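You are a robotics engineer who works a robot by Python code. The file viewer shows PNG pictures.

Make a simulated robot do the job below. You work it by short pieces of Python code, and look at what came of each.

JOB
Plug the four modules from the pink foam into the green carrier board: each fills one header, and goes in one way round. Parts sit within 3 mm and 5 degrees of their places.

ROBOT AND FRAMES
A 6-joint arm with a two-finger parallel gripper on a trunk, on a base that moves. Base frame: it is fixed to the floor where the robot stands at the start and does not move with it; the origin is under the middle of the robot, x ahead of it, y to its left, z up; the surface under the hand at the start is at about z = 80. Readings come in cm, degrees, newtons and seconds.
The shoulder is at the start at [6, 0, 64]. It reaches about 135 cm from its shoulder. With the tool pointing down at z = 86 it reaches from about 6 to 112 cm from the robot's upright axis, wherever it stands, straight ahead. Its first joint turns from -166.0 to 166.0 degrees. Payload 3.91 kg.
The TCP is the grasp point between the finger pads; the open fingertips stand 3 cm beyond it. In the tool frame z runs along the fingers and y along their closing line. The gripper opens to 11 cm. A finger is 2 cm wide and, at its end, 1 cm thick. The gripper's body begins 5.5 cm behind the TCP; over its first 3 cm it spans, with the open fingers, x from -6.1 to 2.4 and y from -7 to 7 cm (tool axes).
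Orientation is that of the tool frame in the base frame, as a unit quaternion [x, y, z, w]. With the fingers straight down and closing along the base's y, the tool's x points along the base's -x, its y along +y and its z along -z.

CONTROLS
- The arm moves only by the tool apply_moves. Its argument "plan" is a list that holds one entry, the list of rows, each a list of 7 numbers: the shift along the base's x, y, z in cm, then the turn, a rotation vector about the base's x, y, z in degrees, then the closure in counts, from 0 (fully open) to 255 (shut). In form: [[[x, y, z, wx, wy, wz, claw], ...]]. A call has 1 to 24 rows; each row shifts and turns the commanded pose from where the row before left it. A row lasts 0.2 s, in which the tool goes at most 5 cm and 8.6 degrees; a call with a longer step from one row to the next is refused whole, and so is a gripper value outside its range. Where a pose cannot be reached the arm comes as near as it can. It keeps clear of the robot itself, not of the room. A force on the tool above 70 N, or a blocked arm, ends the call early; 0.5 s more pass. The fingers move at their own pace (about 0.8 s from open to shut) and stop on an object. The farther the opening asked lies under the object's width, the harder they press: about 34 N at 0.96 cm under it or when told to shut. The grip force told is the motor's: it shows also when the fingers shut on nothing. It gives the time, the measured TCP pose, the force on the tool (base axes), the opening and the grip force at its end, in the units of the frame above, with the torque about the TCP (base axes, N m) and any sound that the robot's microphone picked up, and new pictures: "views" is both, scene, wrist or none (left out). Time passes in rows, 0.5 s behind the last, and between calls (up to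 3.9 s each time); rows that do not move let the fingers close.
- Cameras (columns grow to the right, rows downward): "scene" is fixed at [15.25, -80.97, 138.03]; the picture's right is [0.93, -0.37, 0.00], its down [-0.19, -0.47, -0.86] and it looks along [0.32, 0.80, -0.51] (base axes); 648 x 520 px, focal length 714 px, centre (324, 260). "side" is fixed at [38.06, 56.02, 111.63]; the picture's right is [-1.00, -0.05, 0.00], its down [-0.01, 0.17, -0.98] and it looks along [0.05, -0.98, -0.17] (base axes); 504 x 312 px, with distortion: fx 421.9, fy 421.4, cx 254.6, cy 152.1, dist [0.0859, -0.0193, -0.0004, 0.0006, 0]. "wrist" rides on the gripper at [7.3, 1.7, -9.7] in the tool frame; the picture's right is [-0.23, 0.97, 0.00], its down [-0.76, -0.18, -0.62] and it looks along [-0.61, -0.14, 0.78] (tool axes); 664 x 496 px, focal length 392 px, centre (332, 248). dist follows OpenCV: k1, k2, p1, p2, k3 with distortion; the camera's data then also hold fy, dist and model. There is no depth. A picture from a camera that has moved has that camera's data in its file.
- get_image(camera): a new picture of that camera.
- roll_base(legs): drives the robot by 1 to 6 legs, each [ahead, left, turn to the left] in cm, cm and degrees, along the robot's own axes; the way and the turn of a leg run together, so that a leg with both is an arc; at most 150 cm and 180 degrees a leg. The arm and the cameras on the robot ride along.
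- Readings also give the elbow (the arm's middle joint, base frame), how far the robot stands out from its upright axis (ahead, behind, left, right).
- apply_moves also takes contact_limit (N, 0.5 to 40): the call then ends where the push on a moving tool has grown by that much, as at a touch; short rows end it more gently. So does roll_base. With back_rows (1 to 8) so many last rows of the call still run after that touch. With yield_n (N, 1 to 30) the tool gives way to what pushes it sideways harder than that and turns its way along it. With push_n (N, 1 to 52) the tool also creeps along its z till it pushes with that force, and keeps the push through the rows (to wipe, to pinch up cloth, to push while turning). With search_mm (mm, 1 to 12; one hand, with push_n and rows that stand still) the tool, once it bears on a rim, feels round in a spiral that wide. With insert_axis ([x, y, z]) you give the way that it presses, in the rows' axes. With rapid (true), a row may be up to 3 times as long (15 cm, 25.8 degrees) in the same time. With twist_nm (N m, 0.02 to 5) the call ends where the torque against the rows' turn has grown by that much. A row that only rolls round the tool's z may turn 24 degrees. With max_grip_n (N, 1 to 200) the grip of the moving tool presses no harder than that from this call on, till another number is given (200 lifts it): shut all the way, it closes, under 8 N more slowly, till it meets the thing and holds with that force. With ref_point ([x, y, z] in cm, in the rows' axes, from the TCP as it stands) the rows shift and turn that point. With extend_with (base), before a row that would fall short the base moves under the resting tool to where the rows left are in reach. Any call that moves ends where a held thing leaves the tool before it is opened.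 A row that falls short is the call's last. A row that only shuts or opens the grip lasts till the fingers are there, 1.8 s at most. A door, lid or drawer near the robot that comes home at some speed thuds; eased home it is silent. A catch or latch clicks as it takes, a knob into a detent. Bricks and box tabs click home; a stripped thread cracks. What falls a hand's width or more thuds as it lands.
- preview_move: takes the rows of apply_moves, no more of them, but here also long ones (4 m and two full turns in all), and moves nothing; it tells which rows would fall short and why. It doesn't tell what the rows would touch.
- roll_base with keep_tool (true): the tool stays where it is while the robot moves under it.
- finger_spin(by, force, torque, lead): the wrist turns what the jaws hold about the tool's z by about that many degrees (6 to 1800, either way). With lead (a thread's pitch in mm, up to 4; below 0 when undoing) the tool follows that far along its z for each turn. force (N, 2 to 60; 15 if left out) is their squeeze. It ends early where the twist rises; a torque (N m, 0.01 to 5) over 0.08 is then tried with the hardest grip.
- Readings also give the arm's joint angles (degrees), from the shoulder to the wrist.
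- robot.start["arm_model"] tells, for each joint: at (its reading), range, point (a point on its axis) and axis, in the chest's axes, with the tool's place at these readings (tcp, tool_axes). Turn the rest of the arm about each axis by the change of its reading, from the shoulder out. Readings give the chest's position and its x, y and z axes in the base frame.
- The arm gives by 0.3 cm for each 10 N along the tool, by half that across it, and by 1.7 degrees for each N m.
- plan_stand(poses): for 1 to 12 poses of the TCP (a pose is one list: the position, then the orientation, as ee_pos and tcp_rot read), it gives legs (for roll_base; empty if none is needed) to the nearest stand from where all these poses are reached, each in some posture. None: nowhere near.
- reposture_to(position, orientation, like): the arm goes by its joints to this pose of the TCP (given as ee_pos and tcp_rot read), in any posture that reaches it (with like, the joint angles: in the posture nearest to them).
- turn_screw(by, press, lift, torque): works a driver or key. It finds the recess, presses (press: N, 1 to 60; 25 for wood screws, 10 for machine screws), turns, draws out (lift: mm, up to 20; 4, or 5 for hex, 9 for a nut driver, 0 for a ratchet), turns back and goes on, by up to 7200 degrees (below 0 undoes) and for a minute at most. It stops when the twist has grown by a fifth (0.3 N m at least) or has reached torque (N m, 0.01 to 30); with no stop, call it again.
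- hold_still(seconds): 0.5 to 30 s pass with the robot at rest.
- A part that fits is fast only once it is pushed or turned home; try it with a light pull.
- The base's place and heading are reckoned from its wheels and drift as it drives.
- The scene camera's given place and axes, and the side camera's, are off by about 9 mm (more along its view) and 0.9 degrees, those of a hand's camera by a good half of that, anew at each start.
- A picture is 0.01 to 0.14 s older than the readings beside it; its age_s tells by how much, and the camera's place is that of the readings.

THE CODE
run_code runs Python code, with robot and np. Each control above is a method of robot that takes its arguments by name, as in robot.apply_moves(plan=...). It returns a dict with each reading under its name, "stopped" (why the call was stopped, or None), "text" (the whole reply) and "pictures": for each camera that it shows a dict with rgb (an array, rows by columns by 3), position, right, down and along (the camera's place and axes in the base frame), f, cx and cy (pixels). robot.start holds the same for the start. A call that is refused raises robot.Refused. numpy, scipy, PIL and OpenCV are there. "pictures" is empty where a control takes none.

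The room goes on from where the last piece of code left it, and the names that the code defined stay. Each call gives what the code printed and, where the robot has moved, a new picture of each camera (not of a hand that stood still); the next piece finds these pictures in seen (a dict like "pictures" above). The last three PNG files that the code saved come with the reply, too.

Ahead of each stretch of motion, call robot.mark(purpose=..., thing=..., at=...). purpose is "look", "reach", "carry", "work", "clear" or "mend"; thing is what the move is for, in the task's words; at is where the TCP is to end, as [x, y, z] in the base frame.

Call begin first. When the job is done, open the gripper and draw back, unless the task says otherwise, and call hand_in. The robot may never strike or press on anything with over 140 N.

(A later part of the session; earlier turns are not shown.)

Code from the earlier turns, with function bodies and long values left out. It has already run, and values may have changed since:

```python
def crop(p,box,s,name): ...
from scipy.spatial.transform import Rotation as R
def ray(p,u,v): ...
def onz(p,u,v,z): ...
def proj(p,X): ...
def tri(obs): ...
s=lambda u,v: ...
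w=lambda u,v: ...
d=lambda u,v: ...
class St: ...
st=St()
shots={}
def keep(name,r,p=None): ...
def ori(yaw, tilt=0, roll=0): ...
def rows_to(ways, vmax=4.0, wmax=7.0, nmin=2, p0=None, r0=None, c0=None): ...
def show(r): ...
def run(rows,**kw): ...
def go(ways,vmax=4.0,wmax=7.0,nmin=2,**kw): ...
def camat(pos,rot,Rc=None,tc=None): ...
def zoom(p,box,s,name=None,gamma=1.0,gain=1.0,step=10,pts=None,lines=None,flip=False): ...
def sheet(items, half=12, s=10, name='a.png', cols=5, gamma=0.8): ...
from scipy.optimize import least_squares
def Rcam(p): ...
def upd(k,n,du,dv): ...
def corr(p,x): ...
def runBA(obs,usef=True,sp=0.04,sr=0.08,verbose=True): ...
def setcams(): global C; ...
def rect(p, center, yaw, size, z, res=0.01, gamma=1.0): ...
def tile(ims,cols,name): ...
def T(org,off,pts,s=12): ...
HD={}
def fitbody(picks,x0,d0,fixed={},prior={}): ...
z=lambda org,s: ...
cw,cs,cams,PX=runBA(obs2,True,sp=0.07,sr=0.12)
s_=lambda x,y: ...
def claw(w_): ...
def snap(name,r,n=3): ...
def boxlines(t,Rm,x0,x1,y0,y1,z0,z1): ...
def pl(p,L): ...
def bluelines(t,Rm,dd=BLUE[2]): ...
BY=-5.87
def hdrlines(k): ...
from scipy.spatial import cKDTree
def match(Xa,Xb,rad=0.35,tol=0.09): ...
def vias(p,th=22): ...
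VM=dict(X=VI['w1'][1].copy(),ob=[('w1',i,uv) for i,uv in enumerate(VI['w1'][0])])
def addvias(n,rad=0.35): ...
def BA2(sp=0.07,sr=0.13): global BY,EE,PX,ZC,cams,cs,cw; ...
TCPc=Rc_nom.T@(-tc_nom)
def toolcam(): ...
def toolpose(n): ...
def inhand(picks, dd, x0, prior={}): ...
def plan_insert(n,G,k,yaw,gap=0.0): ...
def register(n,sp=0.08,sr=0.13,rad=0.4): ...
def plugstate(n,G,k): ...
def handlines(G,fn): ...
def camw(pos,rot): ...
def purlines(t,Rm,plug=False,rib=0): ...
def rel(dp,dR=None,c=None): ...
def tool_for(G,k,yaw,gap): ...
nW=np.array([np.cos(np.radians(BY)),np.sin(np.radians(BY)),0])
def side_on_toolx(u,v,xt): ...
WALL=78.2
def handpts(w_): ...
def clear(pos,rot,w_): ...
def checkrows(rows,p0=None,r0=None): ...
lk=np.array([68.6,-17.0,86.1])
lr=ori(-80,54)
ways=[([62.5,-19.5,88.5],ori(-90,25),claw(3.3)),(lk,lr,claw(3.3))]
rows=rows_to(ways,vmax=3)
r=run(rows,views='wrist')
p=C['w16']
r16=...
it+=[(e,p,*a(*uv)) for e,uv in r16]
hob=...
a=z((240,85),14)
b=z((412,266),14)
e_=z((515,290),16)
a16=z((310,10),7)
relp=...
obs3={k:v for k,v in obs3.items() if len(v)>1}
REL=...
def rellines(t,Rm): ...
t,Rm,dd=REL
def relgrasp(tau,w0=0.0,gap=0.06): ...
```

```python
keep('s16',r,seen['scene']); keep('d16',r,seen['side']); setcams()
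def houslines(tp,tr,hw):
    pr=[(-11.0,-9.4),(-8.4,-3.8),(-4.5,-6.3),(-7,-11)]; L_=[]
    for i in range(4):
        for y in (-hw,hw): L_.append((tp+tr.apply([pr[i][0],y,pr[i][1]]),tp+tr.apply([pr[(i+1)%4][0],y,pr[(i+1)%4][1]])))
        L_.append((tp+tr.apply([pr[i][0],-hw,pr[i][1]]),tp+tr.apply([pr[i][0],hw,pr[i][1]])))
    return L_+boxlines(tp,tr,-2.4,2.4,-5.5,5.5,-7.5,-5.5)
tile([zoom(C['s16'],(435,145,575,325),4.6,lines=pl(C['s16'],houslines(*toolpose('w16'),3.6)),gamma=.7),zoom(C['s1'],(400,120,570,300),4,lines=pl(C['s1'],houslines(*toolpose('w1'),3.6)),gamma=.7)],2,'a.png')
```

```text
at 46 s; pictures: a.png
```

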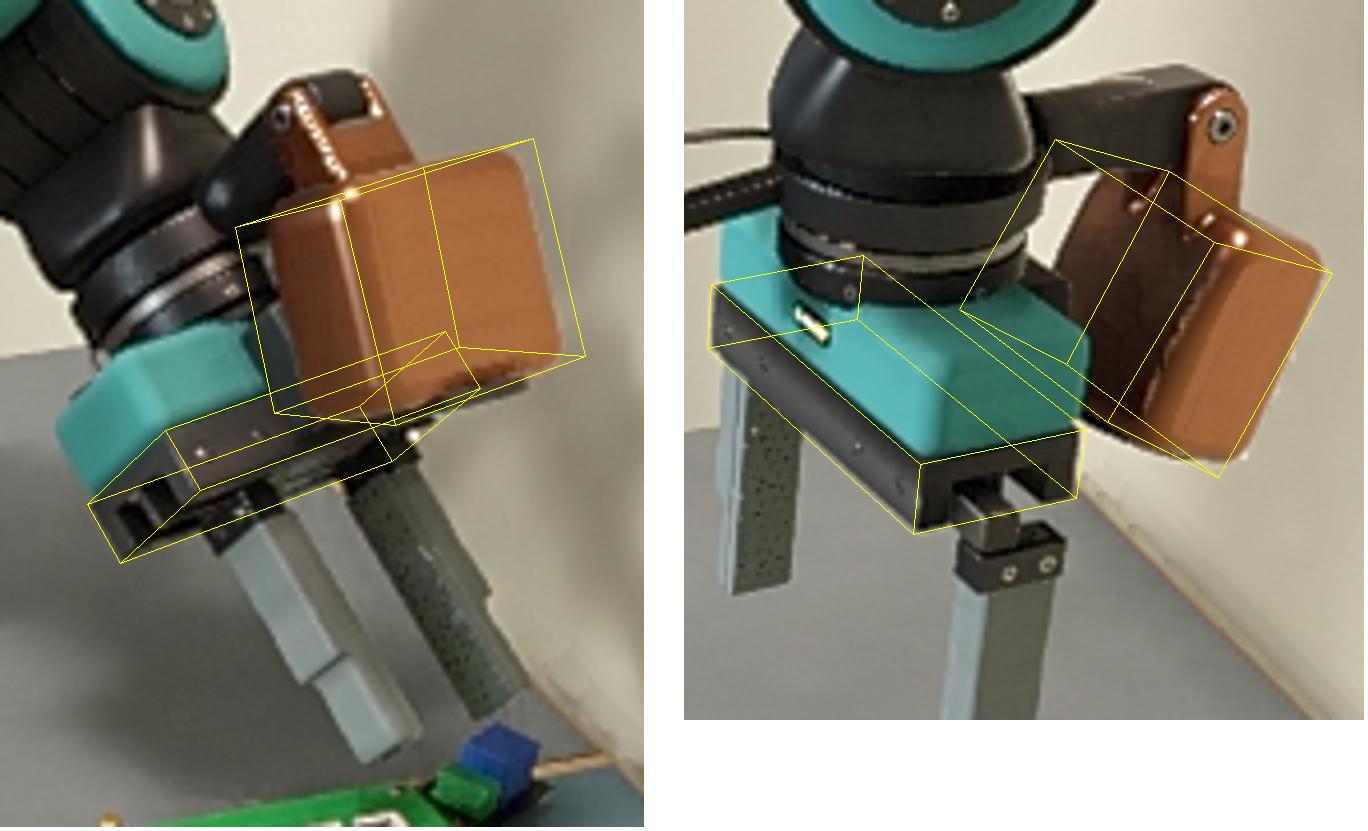

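```python
WALL=78.1
_hp=handpts
def handpts(w_):
    Pn=_hp(w_); Pn['housing'][:,1]=np.clip(Pn['housing'][:,1],-3.4,3.4); return Pn
gp,g=relgrasp(57); print(gp,clear(gp,g,2.7),{k:(round(WALL-((gp+g.apply(v))@nW).max(),2),round((gp+g.apply(v))[:,2].min(),2)) for k,v in handpts(2.7).items()})
tp,tr=toolpose('w16')
ways=[rel((gp+[-.05,0,1.2]-tp)*[.5,.5,0]+[0,0,.2],R.from_rotvec((g*tr.inv()).as_rotvec()*.5),claw(3.0)),rel(gp+[-.05,0,1.2]-tp,g*tr.inv(),claw(2.9))]
rows=rows_to(ways,vmax=1.0,wmax=4); checkrows(rows); print(robot.preview_move(plan=[rows])['text'])
robot.mark(purpose='reach',thing='the relay module',at=gp.tolist())
r=run(rows,contact_limit=5,views='wrist'); p=snap('w17',r,4)
zoom(p,(240,50,460,230),5.5,'a.png',gamma=.55,lines=pl(p,rellines(*REL[:2])))
```

```text
[ 71.079 -16.817  84.475] ((1.09, 'housing'), (1.13, 'finger', 'carrier')) {'body': (np.float64(1.88), np.float64(85.24)), 'housing': (np.float64(1.09), np.float64(91.48)), 'cam': (np.float64(8.74), np.float64(82.67)), 'wrist': (np.float64(5.96), np.float64(89.52)), 'finger': (np.float64(2.22), np.float64(81.71))}
6 rows; wall (1.08, 'housing', 5) things [(1.34, 'finger', 'carrier', 0), (1.44, 'finger', 'carrier', 1), (1.49, 'finger', 'carrier', 3)]
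every row is in reach
{'t': 48.0, 'stopped': None, 'ee_pos': [71.14, -16.93, 85.82], 'tcp_rot': [0.472, 0.754, -0.284, 0.359], 'force': [0.3, 0.0, 0.3], 'wrist_torque': [0.02, 0.04, -0.01], 'gripper_width': 2.88, 'finger_force': 0.1, 'joint angles': [1.1, 5.3, 0.0, 116.2, -65.8, 56.5, 101.3]}
at 48 s; pictures: scene, wrist, side, a.png
```

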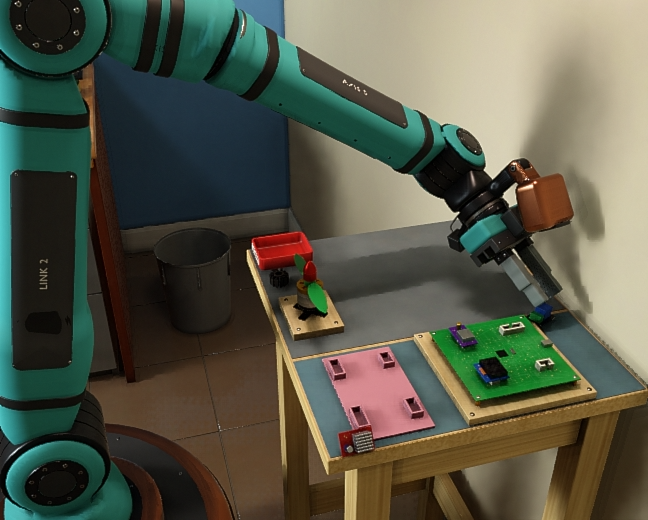

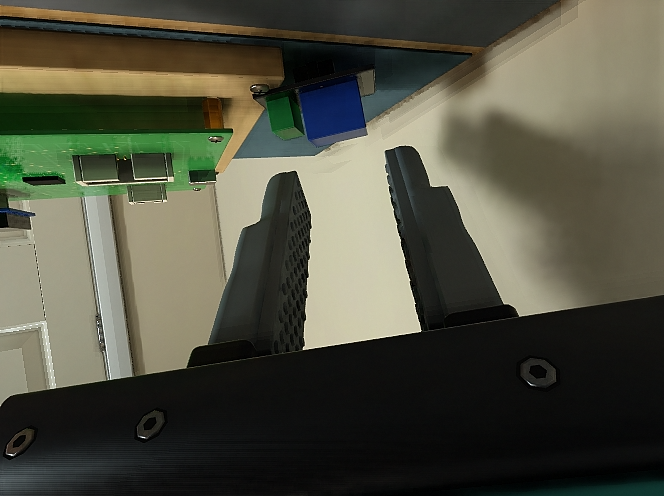

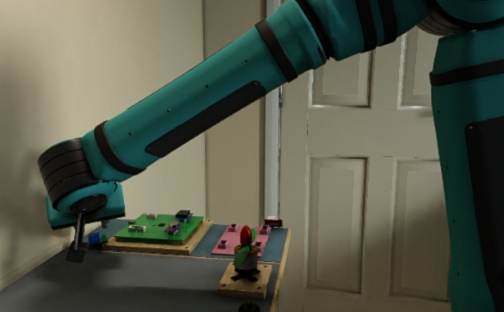

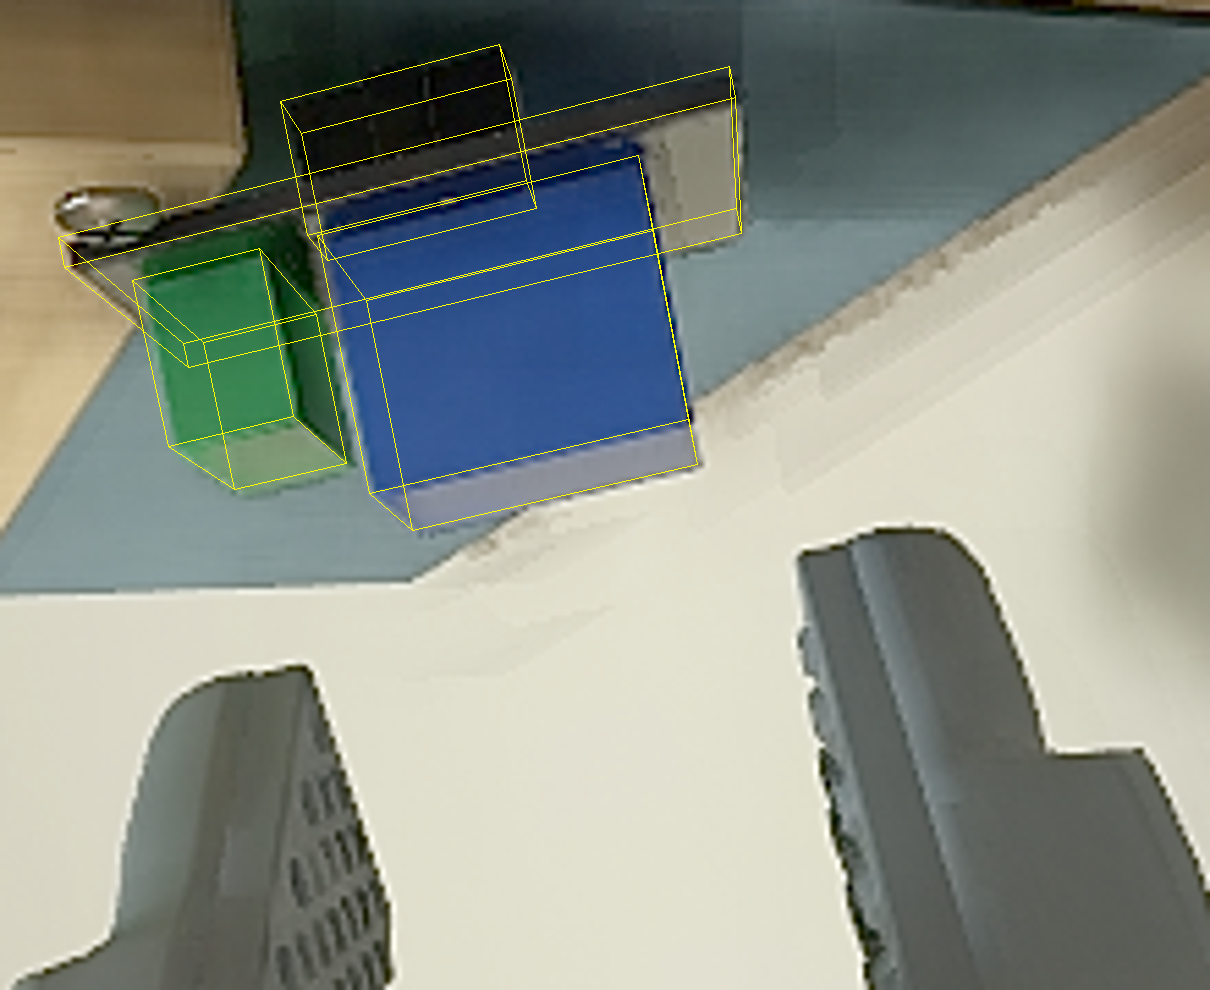

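```python
def regpts(n,XU,sp=0.08,sr=0.13):
    X=np.array([x for x,u in XU]); U=np.array([u for x,u in XU])
    def cm(e): return corr(corr(shots[n],np.r_[e[:3]+np.cross(np.radians(e[3:]),-TCPc),e[3:]]),cw)
    so=least_squares(lambda e:np.r_[((proj(cm(e),X)-U)/0.4).ravel(),e/np.array([sp]*3+[sr]*3)],np.zeros(6),loss='soft_l1')
    cams[n]=cm(so.x); setcams(); print(n,'rms px',np.sqrt(np.mean(so.fun[:-6]**2))*.4,'e',so.x)
def bodypt(B,e): return B[0]+B[1].apply(eval(e,{},dict(B[2])))
a=z((240,50),5.5)
r17=[('(c0,cw/2,ch)',(376,498)),('(c1,cw/2,ch)',(693,425)),('(c1,-cw/2,ch)',(703,468)),('(c0,-cw/2,ch)',(420,537)),('(g0,gw/2,gh)',(176,452)),('(g1,gw/2,gh)',(301,423)),('(g1,-gw/2,gh)',(354,468)),('(g0,-gw/2,gh)',(242,495)),('(L/2,W/2,0)',(742,100)),('(L/2,-W/2,0)',(746,237))]
regpts('w17',[(bodypt(REL,e),a(*uv)) for e,uv in r17]+[(PX['ws_fp'],a(108,209))])
tp,tr=toolpose('w17'); gp,g=relgrasp(57,-0.12,0.07); print('tool',tp,'dp',gp-tp,np.degrees((g*tr.inv()).as_rotvec()))
r=go([rel(gp-tp,None,claw(2.55))],vmax=0.5,contact_limit=3,views='wrist'); p=snap('w18',r,4)
zoom(p,(240,70,460,250),5.5,'a.png',gamma=.55,lines=pl(p,rellines(*REL[:2])))
```

```text
w17 rms px 0.30837726648536234 e [-0.04  -0.025 -0.004  0.036 -0.043  0.047]
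tool [ 71.04  -16.847  85.67 ] dp [ 0.087 -0.081 -1.191] [ 0.137  0.068 -0.135]
{'t': 49.6, 'stopped': None, 'ee_pos': [71.11, -16.98, 84.69], 'tcp_rot': [0.471, 0.754, -0.284, 0.359], 'force': [-0.2, 0.5, 0.6], 'wrist_torque': [-0.02, 0.02, 0.01], 'gripper_width': 2.64, 'finger_force': 0.0, 'joint angles': [1.2, 5.9, 0.0, 116.9, -66.6, 55.9, 102.6]}
at 50 s; pictures: scene, wrist, side, a.png
```

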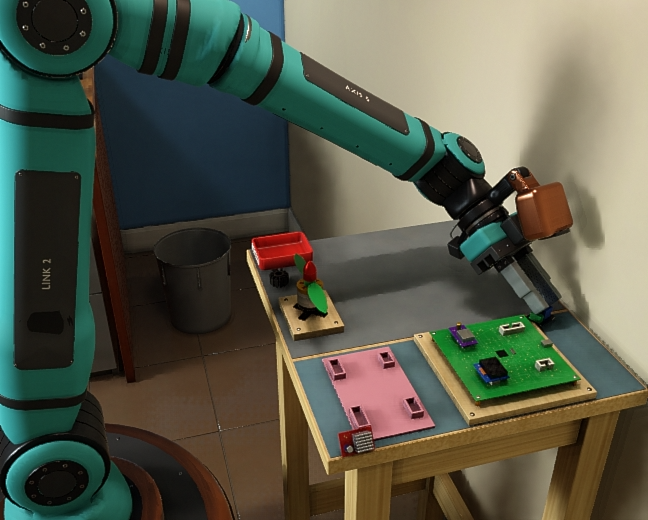

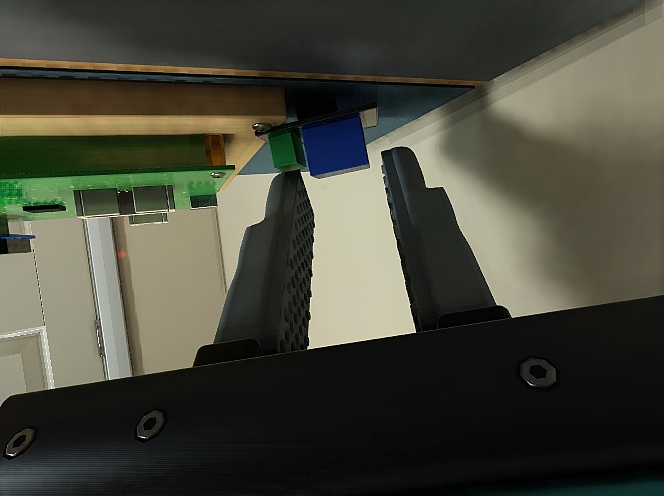

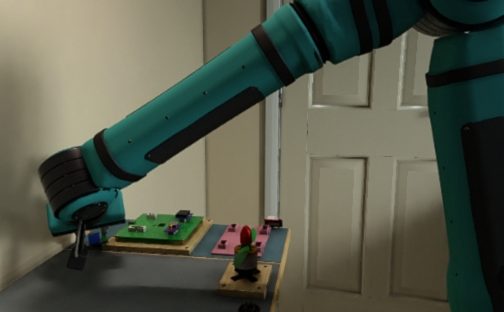

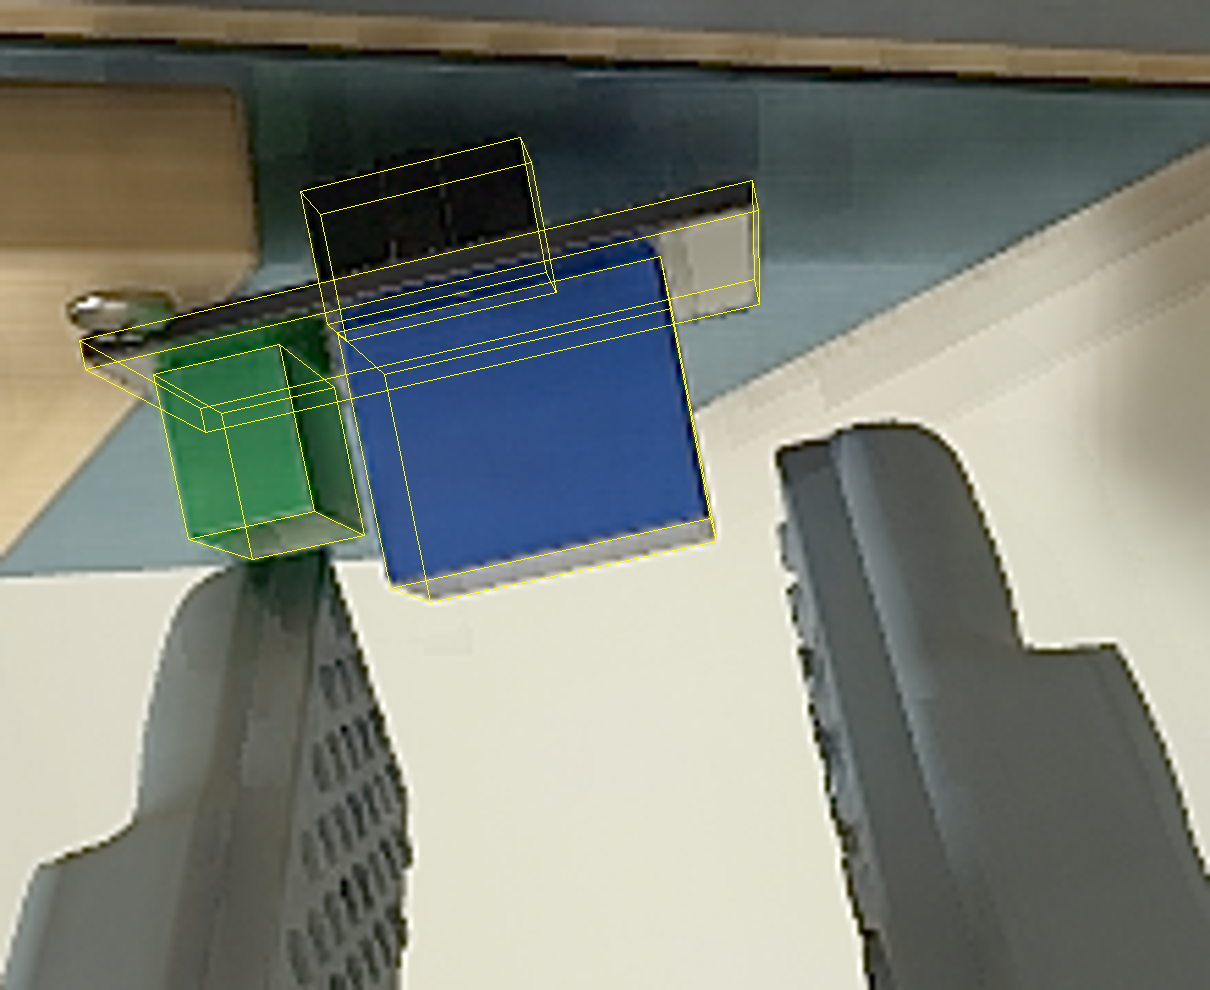

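```python
a=z((240,70),5.5)
r18=[('(c0,cw/2,ch)',(391,585)),('(c1,cw/2,ch)',(713,516)),('(c1,-cw/2,ch)',(717,540)),('(c0,-cw/2,ch)',(432,601)),('(g0,gw/2,gh)',(190,540)),('(g1,gw/2,gh)',(315,511)),('(g1,-gw/2,gh)',(366,535)),('(L/2,W/2,0)',(757,207)),('(L/2,-W/2,0)',(760,304))]
regpts('w18',[(bodypt(REL,e),a(*uv)) for e,uv in r18]+[(PX['ws_fp'],a(120,312))])
tp,tr=toolpose('w18'); t,Rm,dd=REL
for y in (-1.32,1.32): print(Rm.inv().apply(tp+tr.apply([1,y,3])-t),proj(C['w18'],tp+tr.apply([.97,y,3])))
print(a(328,552),a(777,452),dd['gh'],dd['ch'],(dd['c0']+dd['c1'])/2)
print((Rm.inv()*tr*ori(-90,57).inv()).as_euler('ZYX',degrees=True))
```

```text
w18 rms px 0.24012100231289737 e [-0.007  0.008  0.019  0.048 -0.028  0.058]
[-0.948 -0.119  1.07 ] [[301.787 169.862]]
[ 1.692 -0.11   1.068] [[378.577 152.759]]
(299.6363636363636, 170.36363636363637) (381.27272727272725, 152.1818181818182) 0.9568756765854846 1.4715019174141002 0.39524620001189703
[ 0.194  0.039 -0.246]
at 50 s; pictures: none, as the robot has not moved
```

```python
r=run([[0.02,0,-0.07,0,0,0,claw(2.15)],[0,0,0,0,0,0,claw(1.6)],[0,0,0,0,0,0,255]],views='wrist'); p=snap('w19',r,4)
zoom(p,(240,70,460,250),5.5,'a.png',gamma=.55,lines=pl(p,rellines(*REL[:2])))
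```

```text
{'t': 51.1, 'stopped': None, 'ee_pos': [71.14, -16.97, 84.66], 'tcp_rot': [0.47, 0.755, -0.283, 0.359], 'force': [0.4, -1.5, 1.1], 'wrist_torque': [-0.06, 0.01, 0.03], 'gripper_width': 1.77, 'finger_force': 33.8, 'joint angles': [1.2, 6.0, 0.0, 116.8, -66.5, 55.9, 102.5]}
at 51 s; pictures: scene, wrist, side, a.png
```

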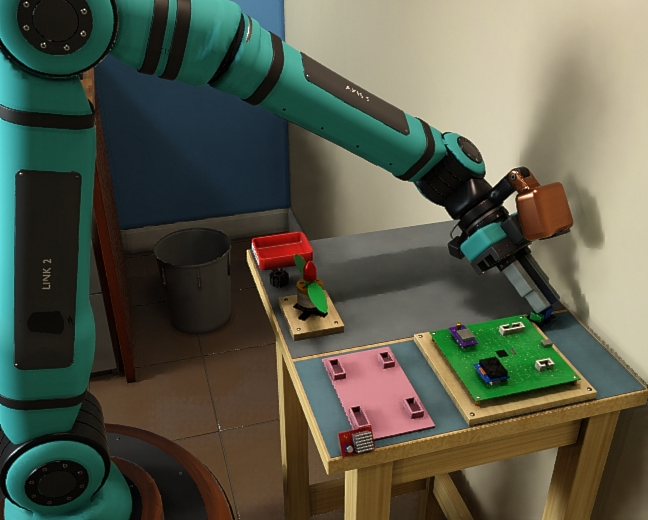

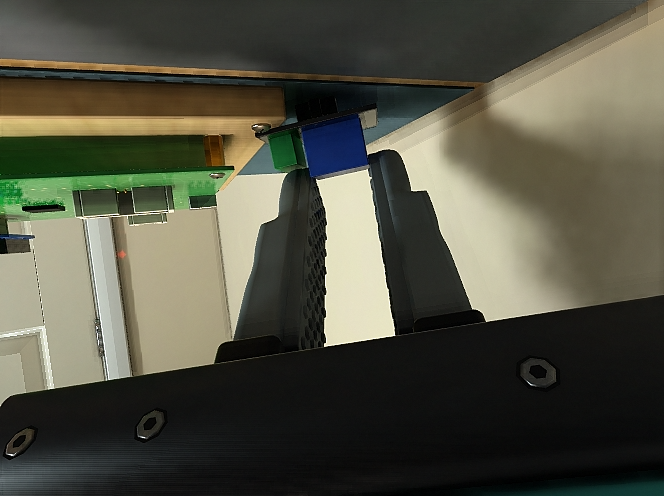

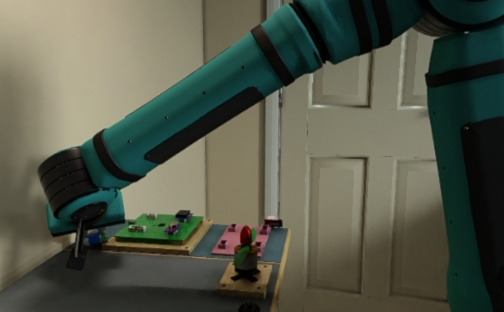

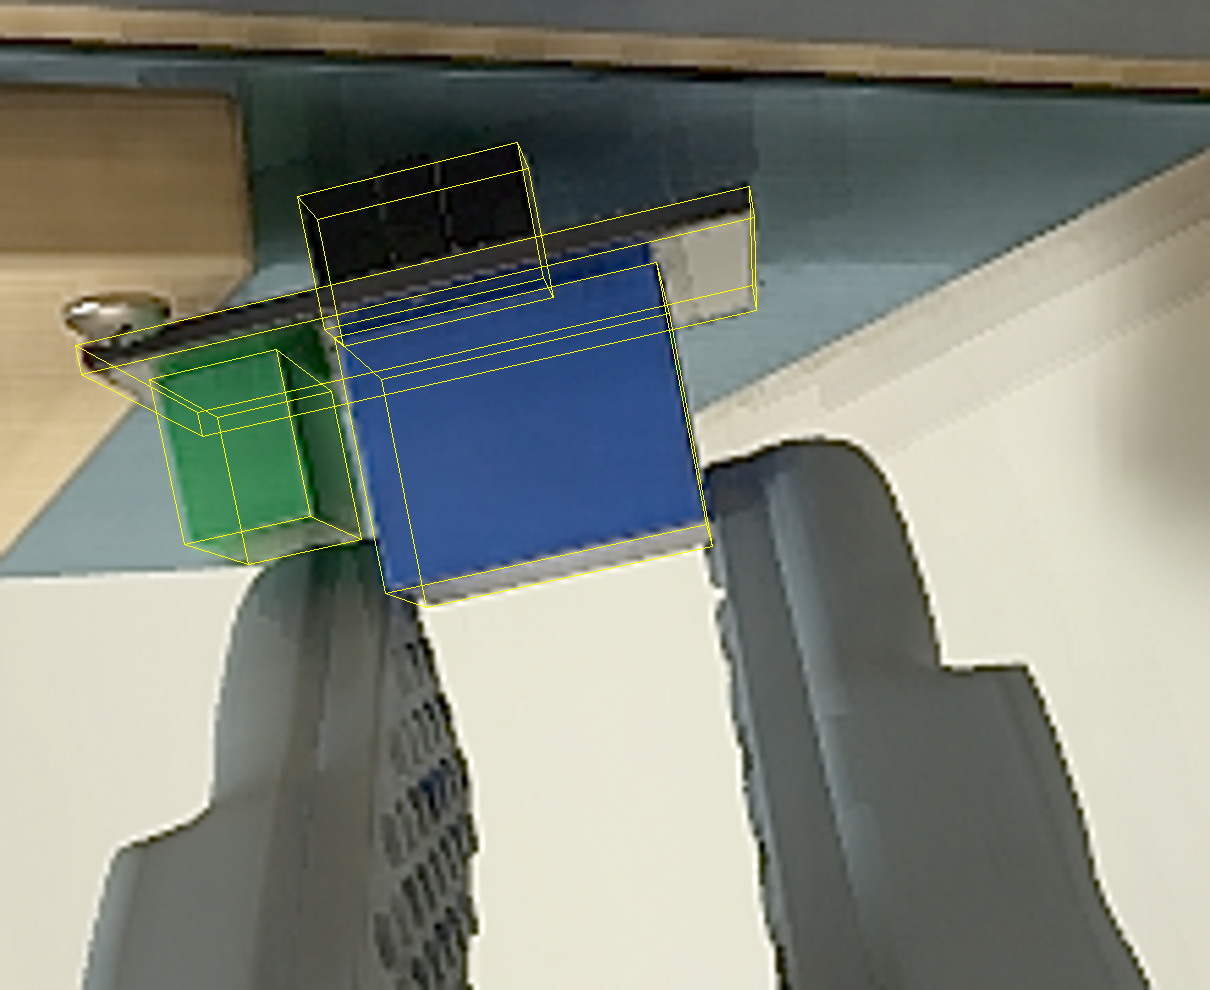

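```python
a=z((240,70),5.5)
r19=[('(c0,cw/2,ch)',(387,591)),('(c1,cw/2,ch)',(709,521)),('(c1,-cw/2,ch)',(713,545)),('(c0,-cw/2,ch)',(427,606)),('(g0,gw/2,gh)',(186,545)),('(g1,gw/2,gh)',(311,516)),('(g1,-gw/2,gh)',(362,539)),('(L/2,W/2,0)',(753,212)),('(L/2,-W/2,0)',(757,310))]
regpts('w19',[(bodypt(REL,e),a(*uv)) for e,uv in r19]+[(PX['ws_fp'],a(117,317))])
tp,tr=toolpose('w19'); G=(tr.inv().apply(REL[0]-tp),tr.inv()*REL[1])
hp_,hr_=tool_for(G,'fn',BY+180,0.9); print(hp_,(hr_*ori(84,57).inv()).as_rotvec(degrees=True),clear(hp_,hr_,1.8),clear(hp_-[0,0,1.75],hr_,2.6))
ways=[(st.pos+[-.15,0,1.6],st.rot,255),(st.pos+[-1.0,-.3,3.8],st.rot,255),([66.8,-20,89.5],ori(-45,42),255),([64.3,-24.5,89.8],ori(5,27),255),([63.3,-29,89.2],ori(55,42),255),(hp_+[0,0,0.7],hr_,255),(hp_,hr_,255)]
rows=rows_to(ways,vmax=2.5,wmax=7.4); checkrows(rows); print(np.linalg.norm(np.array(rows)[:,3:6],axis=1).round(1))
p_,r_=st.pos.copy(),st.rot
for x in rows:
    p_=p_+x[:3]; r_=R.from_rotvec(np.radians(x[3:6]))*r_; X=np.array([q for l in rellines(p_+r_.apply(G[0]),r_*G[1]) for q in l]); print(X.mean(0).round(1),round(X[:,2].min(),1),end='; ')
print(); print(robot.preview_move(plan=[rows[:24]])['text'])
```

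```text
w19 rms px 0.24046594010196892 e [-0.006  0.011  0.019  0.06  -0.015  0.082]
[ 63.358 -30.732  88.285] [ 0.199 -0.162  0.265] ((4.85, 'wrist'), (2.92, 'finger', 'hdr fn')) ((4.85, 'wrist'), (1.17, 'finger', 'hdr fn'))
26 rows; wall (1.11, 'housing', 0) things [(1.8, 'finger', 'carrier', 0), (2.92, 'finger', 'hdr fn', 25), (3.0, 'finger', 'carrier', 1)]
[0.  0.  3.4 7.3 7.3 7.2 7.3 7.3 7.3 7.3 7.3 7.3 7.3 7.2 7.3 7.3 7.3 7.3 7.3 7.3 7.2 7.3 7.3 7.3 5.4 0.5]
[ 70.9 -18.9  82.1] 81.0; [ 70.4 -19.   83.9] 82.7; [ 69.6 -19.5  85.2] 84.0; [ 68.7 -20.   85.4] 84.2; [ 67.8 -20.6  85.6] 84.4; [ 67.  -21.1  85.8] 84.6; [ 66.6 -21.7  85.8] 84.7; [ 66.3 -22.2  85.8] 84.7; [ 65.9 -22.8  85.8] 84.7; [ 65.5 -23.3  85.9] 84.7; [ 65.1 -23.9  85.9] 84.8; [ 64.7 -24.5  85.9] 84.8; [ 64.3 -25.1  86. ] 84.9; [ 64.3 -25.6  85.9] 84.8; [ 64.4 -26.1  85.8] 84.7; [ 64.4 -26.6  85.7] 84.6; [ 64.4 -27.1  85.6] 84.5; [ 64.4 -27.6  85.6] 84.5; [ 64.4 -28.   85.5] 84.4; [ 64.3 -28.5  85.5] 84.4; [ 64.3 -28.7  85.5] 84.3; [ 64.3 -28.7  85.5] 84.4; [ 64.3 -28.8  85.5] 84.4; [ 64.2 -28.9  85.6] 84.5; [ 64.2 -28.9  85.6] 84.5; [ 64.2 -29.   84.9] 83.8; 
every row is in reach
at 51 s; pictures: scene, wrist, side
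```

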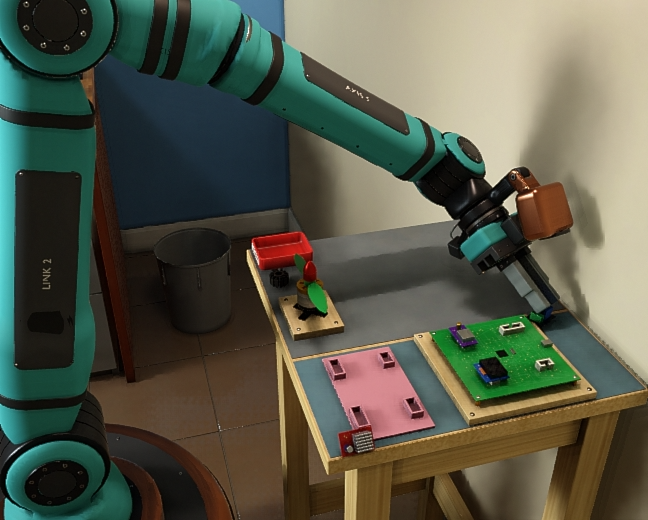

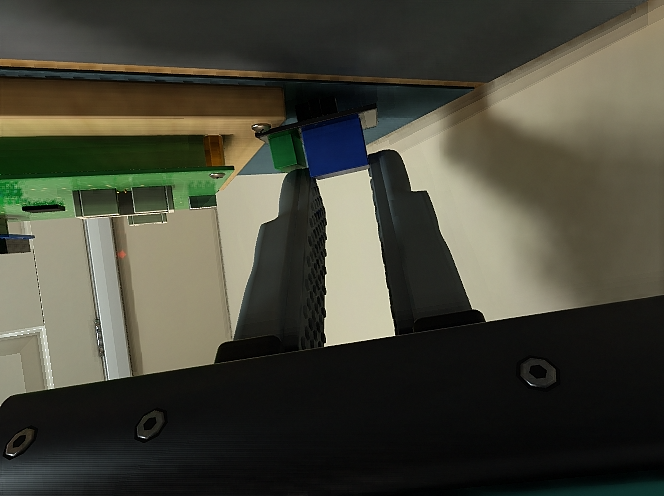

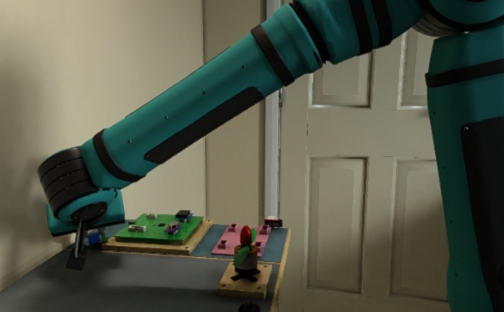

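```python
robot.mark(purpose='carry',thing='the relay module',at=(hp_-[0,0,1.7]).tolist())
r=run([[0,0,0.4,0,0,0,255],[-0.05,0,0.9,0,0,0,255],[-0.3,0,1.3,0,0,0,255],[-0.6,-0.3,1.1,0,0,0,255]],views='wrist')
d_=np.abs(r['pictures']['wrist']['rgb'][125:172,308:362].astype(float)-C['w19']['rgb'][125:172,308:362]).mean(); print('change in the held cube',d_)
if not r['stopped'] and abs(r['gripper_width']-1.77)<0.1:
    rows=rows_to(ways[2:],vmax=2.5,wmax=7.4); checkrows(rows)
    r=run(rows,views='wrist'); p=snap('w20',r,4)
    zoom(p,(230,30,450,210),5.5,'a.png',gamma=.55,lines=handlines(G,rellines)+pl(p,hdrlines('fn')))
```

```text
{'t': 52.4, 'stopped': None, 'ee_pos': [70.33, -17.22, 88.23], 'tcp_rot': [0.47, 0.755, -0.283, 0.359], 'force': [1.0, -0.2, 0.3], 'wrist_torque': [0.04, -0.02, -0.01], 'gripper_width': 1.77, 'finger_force': 33.5, 'joint angles': [1.5, 3.6, 0.0, 115.4, -64.3, 57.2, 98.2]}
change in the held cube 10.354248752298398
25 rows; wall (2.09, 'housing', 0) things [(2.92, 'finger', 'hdr fn', 24), (3.4, 'finger', 'hdr fn', 18), (3.42, 'finger', 'hdr fn', 19)]
{'t': 59.2, 'stopped': None, 'ee_pos': [63.13, -30.86, 88.32], 'tcp_rot': [-0.587, 0.654, 0.319, 0.356], 'force': [0.0, -0.1, 0.0], 'wrist_torque': [0.0, -0.02, 0.0], 'gripper_width': 1.77, 'finger_force': 34.0, 'joint angles': [40.9, 16.8, 0.0, 99.0, 44.7, 101.1, -131.3]}
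at 59 s; pictures: scene, wrist, side, a.png
```

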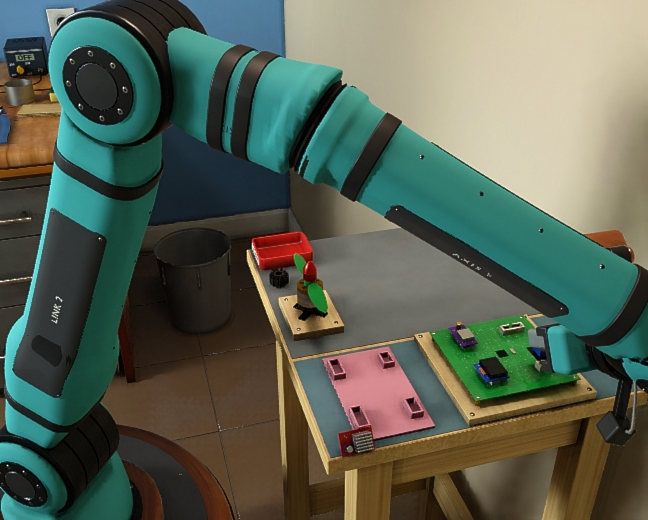

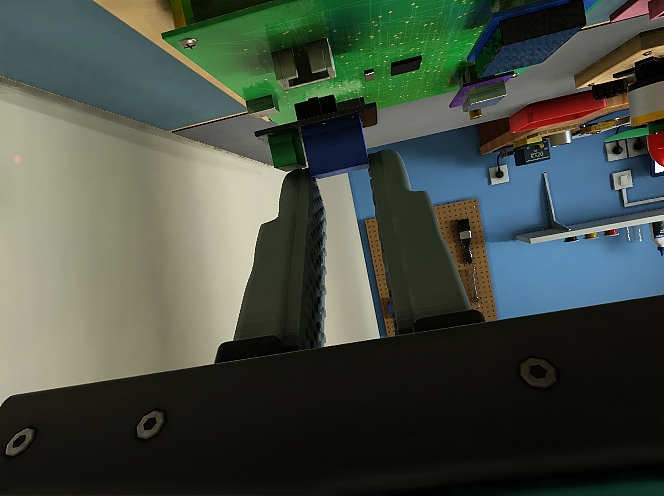

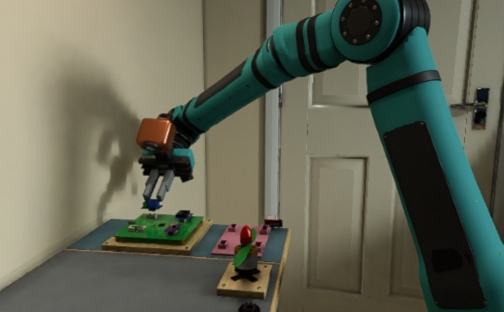

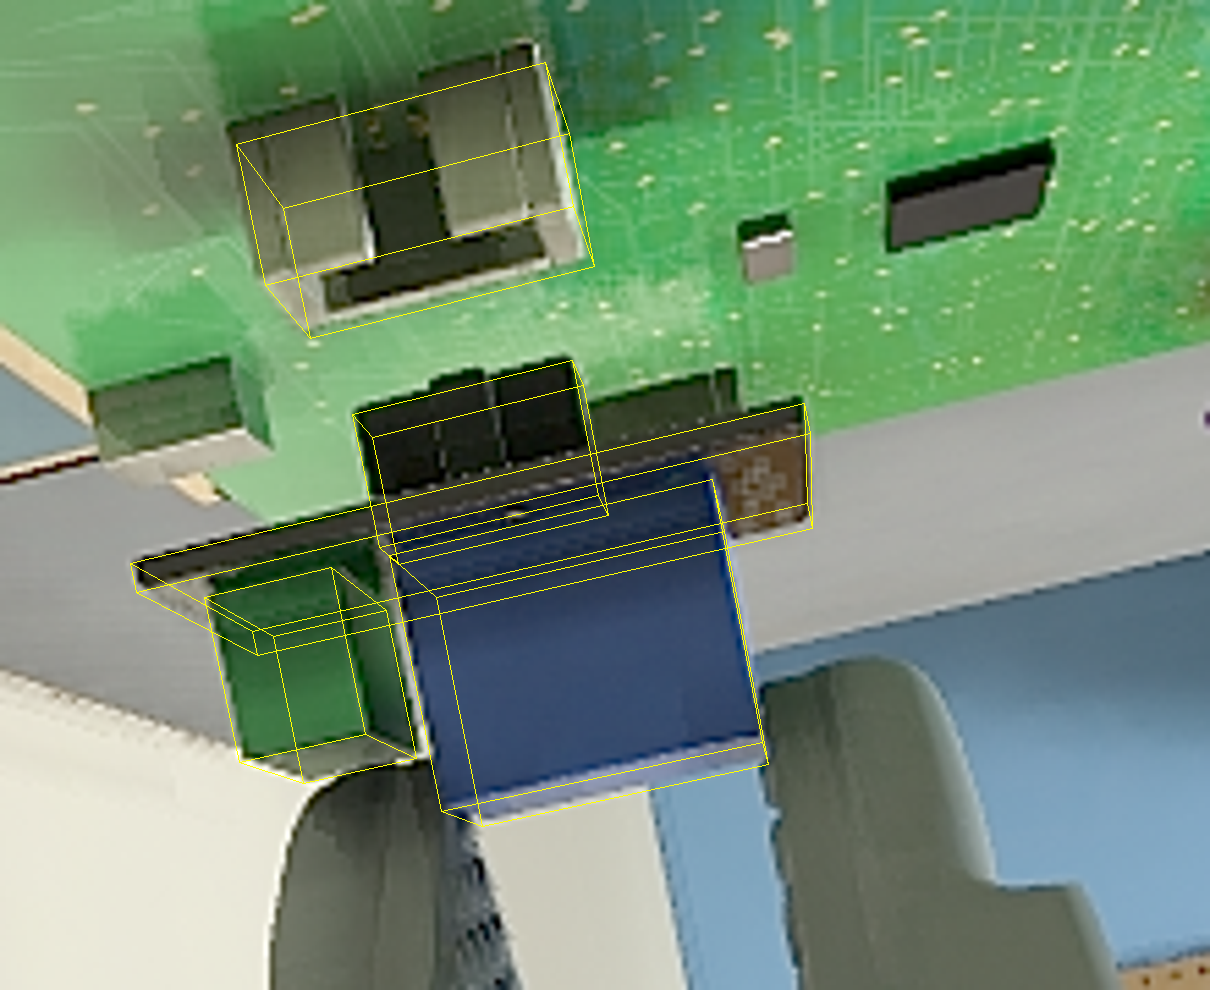

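```python
def hdrpt(k,c_):
    x=HD[k]; return x[:3]+R.from_euler('z',BY,degrees=True).apply(np.array(c_)*[x[4]/2,x[5]/2,x[6]])
a=z((230,30),5.5)
h20=[('fn',(1,-1,0),a(226,126)),('fn',(-1,-1,0),a(535,42)),('fn',(1,-1,1),a(257,272)),('fn',(-1,-1,1),a(561,194)),('fn',(-1,1,1),a(585,256)),('fn',(1,1,1),a(305,327)),('fp',(-1,-1,0),a(736,366))]
XU=[(hdrpt(k,c_),uv) for k,c_,uv in h20]+[(PX['cs_fn'],(189,43))]
regpts('w20',XU); plugstate('w20',G,'fn')
def regboth(n,XU,tol=1.3):
    uv,X=vias(C[n],16); q=proj(C[n],VM['X']); d_,j=cKDTree(q).query(uv); ok=d_<tol
    print('vias',ok.sum(),'of',len(uv)); regpts(n,XU+[(VM['X'][jj],u) for jj,u in zip(j[ok],uv[ok])])
regboth('w20',XU,2.0); regboth('w20',XU); plugstate('w20',G,'fn')
p=C['w20']
zoom(p,(260,28,360,128),11,'a.png',gamma=.55,lines=handlines(G,rellines)+pl(p,hdrlines('fn')))
zoom(p,(160,10,480,130),4,'b.png',gamma=.7,pts=proj(p,np.r_[VM['X'],[PX['cs_fn']]]))
```

```text
w20 rms px 0.2875382242173025 e [ 0.058  0.104  0.012 -0.017 -0.04   0.047]
plug - header top [-0.109 -0.052  0.841] ypr [173.646  -0.06    0.01 ] tool [ 63.241 -30.78   88.226]
vias 61 of 72
w20 rms px 0.3701725818952164 e [ 0.052  0.102  0.042  0.012 -0.023  0.147]
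vias 58 of 72
w20 rms px 0.293992462942068 e [0.049 0.101 0.047 0.025 0.007 0.173]
plug - header top [-0.105 -0.019  0.838] ypr [173.711  -0.184   0.026] tool [ 63.257 -30.747  88.225]
at 59 s; pictures: a.png, b.png
```

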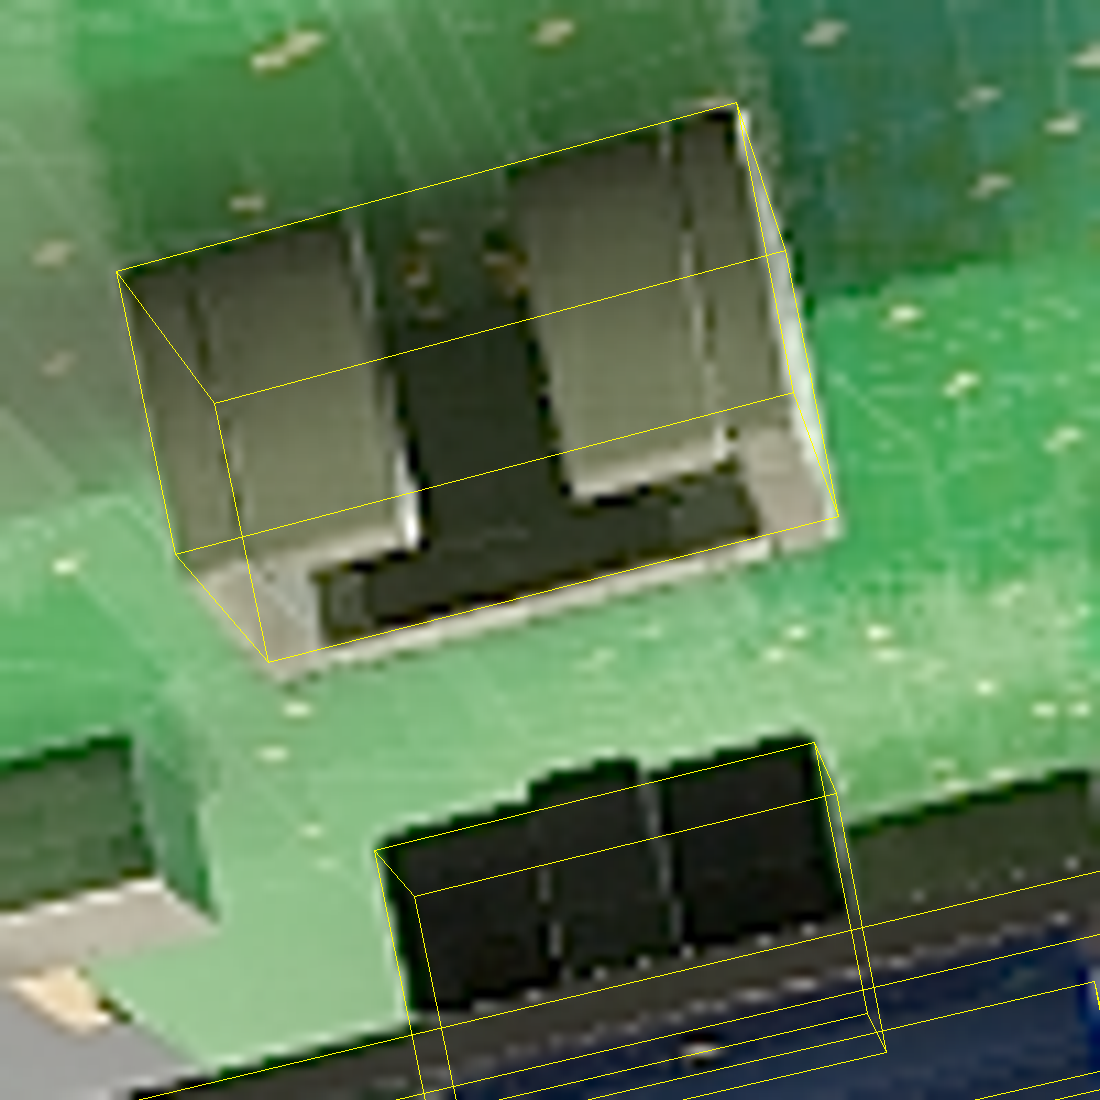

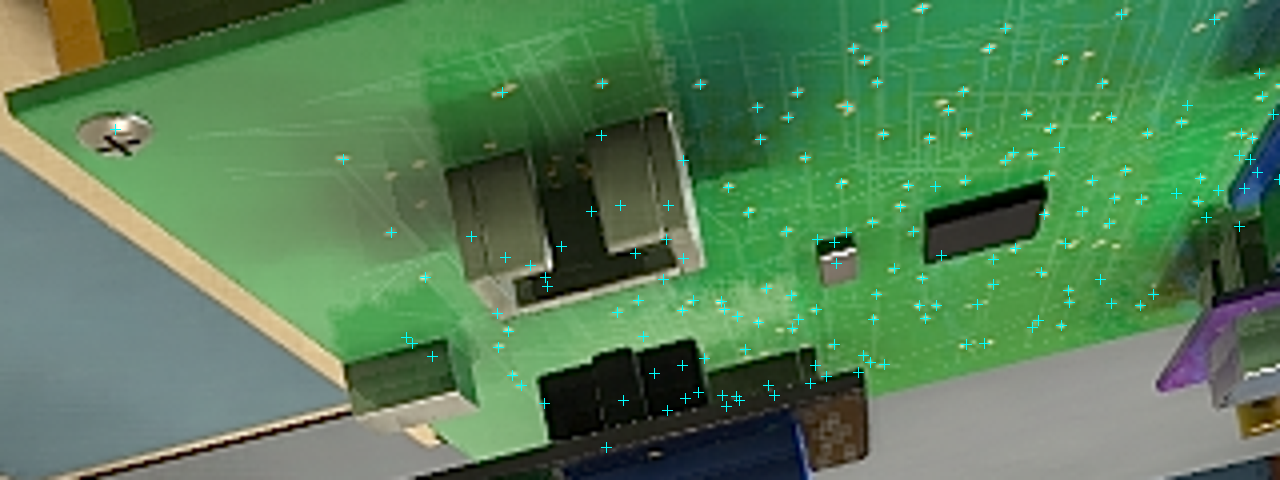

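```python
rows=[[0.11,0.02,-0.3,0,0,0.3,255],[0.01,0,-0.3,0,0,0,255]]+[[0,0,-0.12,0,0,0,255]]*4
r=run([[float(a) for a in x] for x in rows],contact_limit=4,views='wrist')
p=snap('w21',r,4)
def regvia(n):
    uv,X=vias(C[n],16); q=proj(C[n],VM['X']); tq=cKDTree(q)
    D_=np.array([q[j]-u for u in uv for j in tq.query_ball_point(u,7)]); sh=D_[np.argmax([(np.linalg.norm(D_-d_,axis=1)<1.0).sum() for d_ in D_])]
    d_,j=tq.query(uv+sh); ok=d_<1.5; regpts(n,[(VM['X'][jj],u) for jj,u in zip(j[ok],uv[ok])]); regboth(n,[]); 
def hdrlines(k):
    x=HD[k]; return boxlines(x[:3],R.from_euler('z',BY,degrees=True),-x[4]/2,x[4]/2,-x[5]/2,x[5]/2,0,x[6])
regvia('w21'); plugstate('w21',G,'fn'); p=C['w21']
tile([zoom(p,(250,55,390,190),4.7,gamma=.55,lines=handlines(G,rellines)+pl(p,hdrlines('fn'))),zoom(p,(275,62,350,134),8.8,gamma=.55)],2,'a.png')
```

```text
{'t': 60.7, 'stopped': None, 'ee_pos': [63.32, -30.81, 87.39], 'tcp_rot': [-0.59, 0.65, 0.321, 0.354], 'force': [-0.2, 0.2, 3.1], 'wrist_torque': [0.04, -0.03, 0.0], 'gripper_width': 1.77, 'finger_force': 34.0, 'joint angles': [40.8, 17.3, 0.0, 99.2, 44.5, 100.8, -132.0]}
w21 rms px 0.32061669235433715 e [-0.034  0.108  0.093 -0.098 -0.016  0.123]
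vias 52 of 69
w21 rms px 0.3497015653199951 e [-0.036  0.103  0.109 -0.082  0.013  0.151]
plug - header top [ 0.005  0.071 -0.024] ypr [174.206  -0.13   -0.087] tool [ 63.377 -30.671  87.359]
at 61 s; pictures: scene, wrist, side, a.png
```

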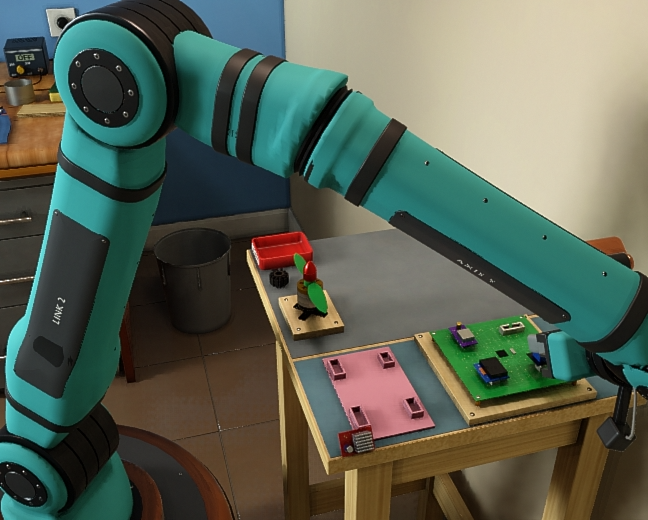

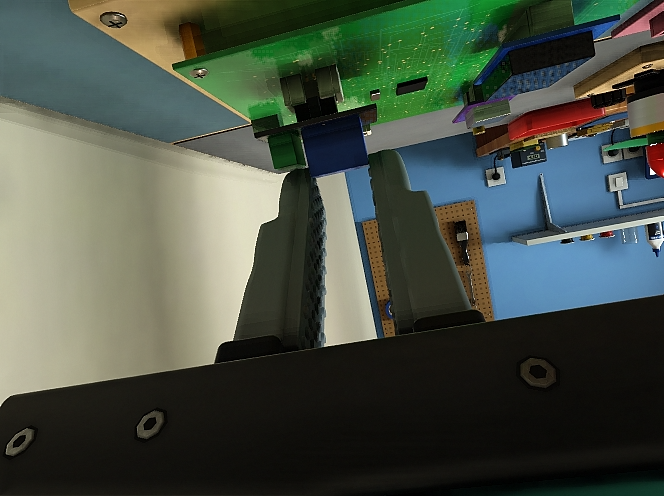

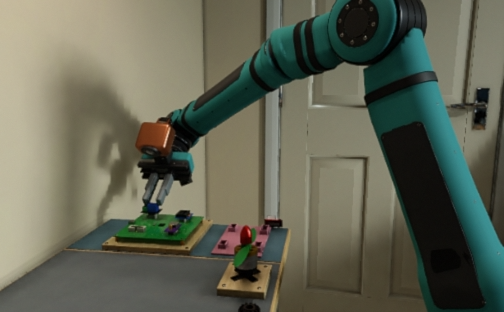

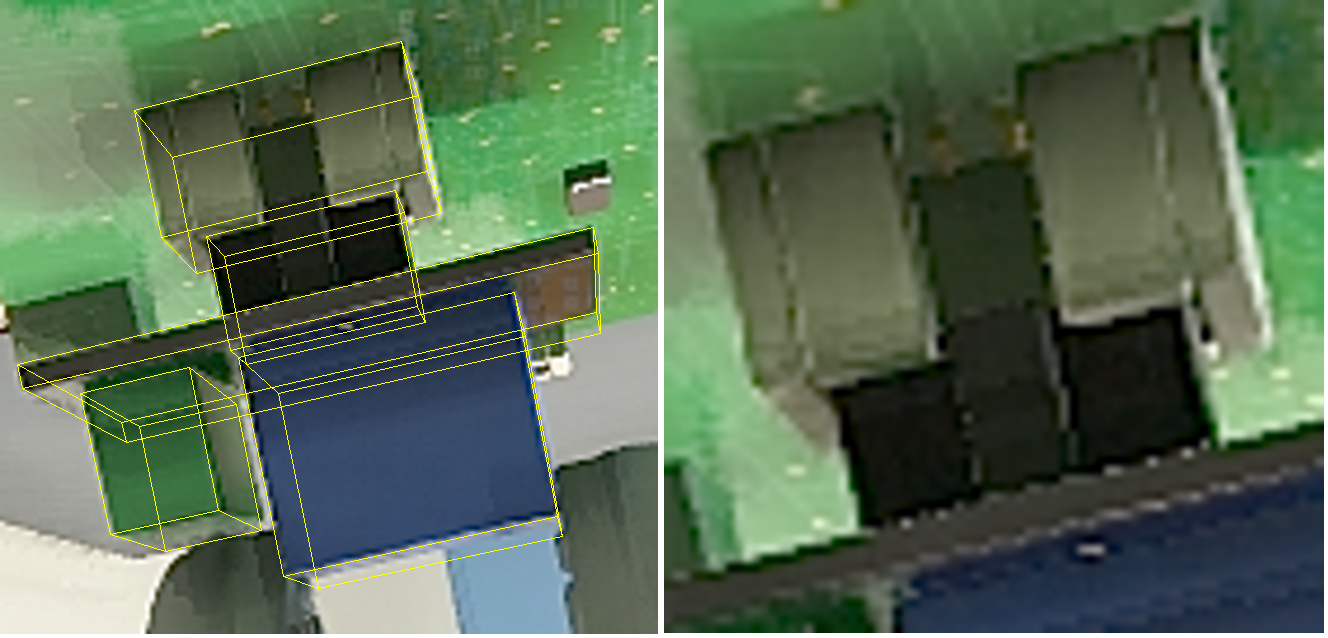

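```python
rows=[[-0.012,-0.09,0.08,0,0,0,255],[0,0,0,0,0,0,255],[0,0,-0.1,0,0,0,255],[0,0,-0.1,0,0,0,255],[0,0,-0.08,0,0,0,255]]
r=run([[float(a) for a in x] for x in rows],contact_limit=5,views='wrist')
p=snap('w22',r,4); regvia('w22'); plugstate('w22',G,'fn'); p=C['w22']
tile([zoom(p,(250,55,390,190),4.7,gamma=.55,lines=handlines(G,rellines)+pl(p,hdrlines('fn'))),zoom(p,(275,62,350,134),8.8,gamma=.55)],2,'a.png')
```

```text
{'t': 62.3, 'stopped': "stopped in row 5: the force on the tool changed by as much as was asked; the commanded pose now lies on the row's line, as far along as the tool got", 'ee_pos': [63.35, -30.86, 87.38], 'tcp_rot': [-0.588, 0.649, 0.323, 0.359], 'force': [-0.2, 2.0, 2.3], 'wrist_torque': [0.14, -0.03, -0.02], 'gripper_width': 1.77, 'finger_force': 34.0, 'joint angles': [40.9, 17.4, 0.0, 99.4, 44.8, 101.0, -132.3]}
w22 rms px 0.3266452390403393 e [-0.06  -0.021  0.1   -0.159  0.003  0.043]
vias 48 of 62
w22 rms px 0.3088758352765104 e [-0.057 -0.035  0.138 -0.136  0.072  0.035]
plug - header top [-0.032  0.057 -0.092] ypr [174.222   0.041  -0.515] tool [ 63.324 -30.716  87.276]
at 62 s; pictures: scene, wrist, side, a.png
```

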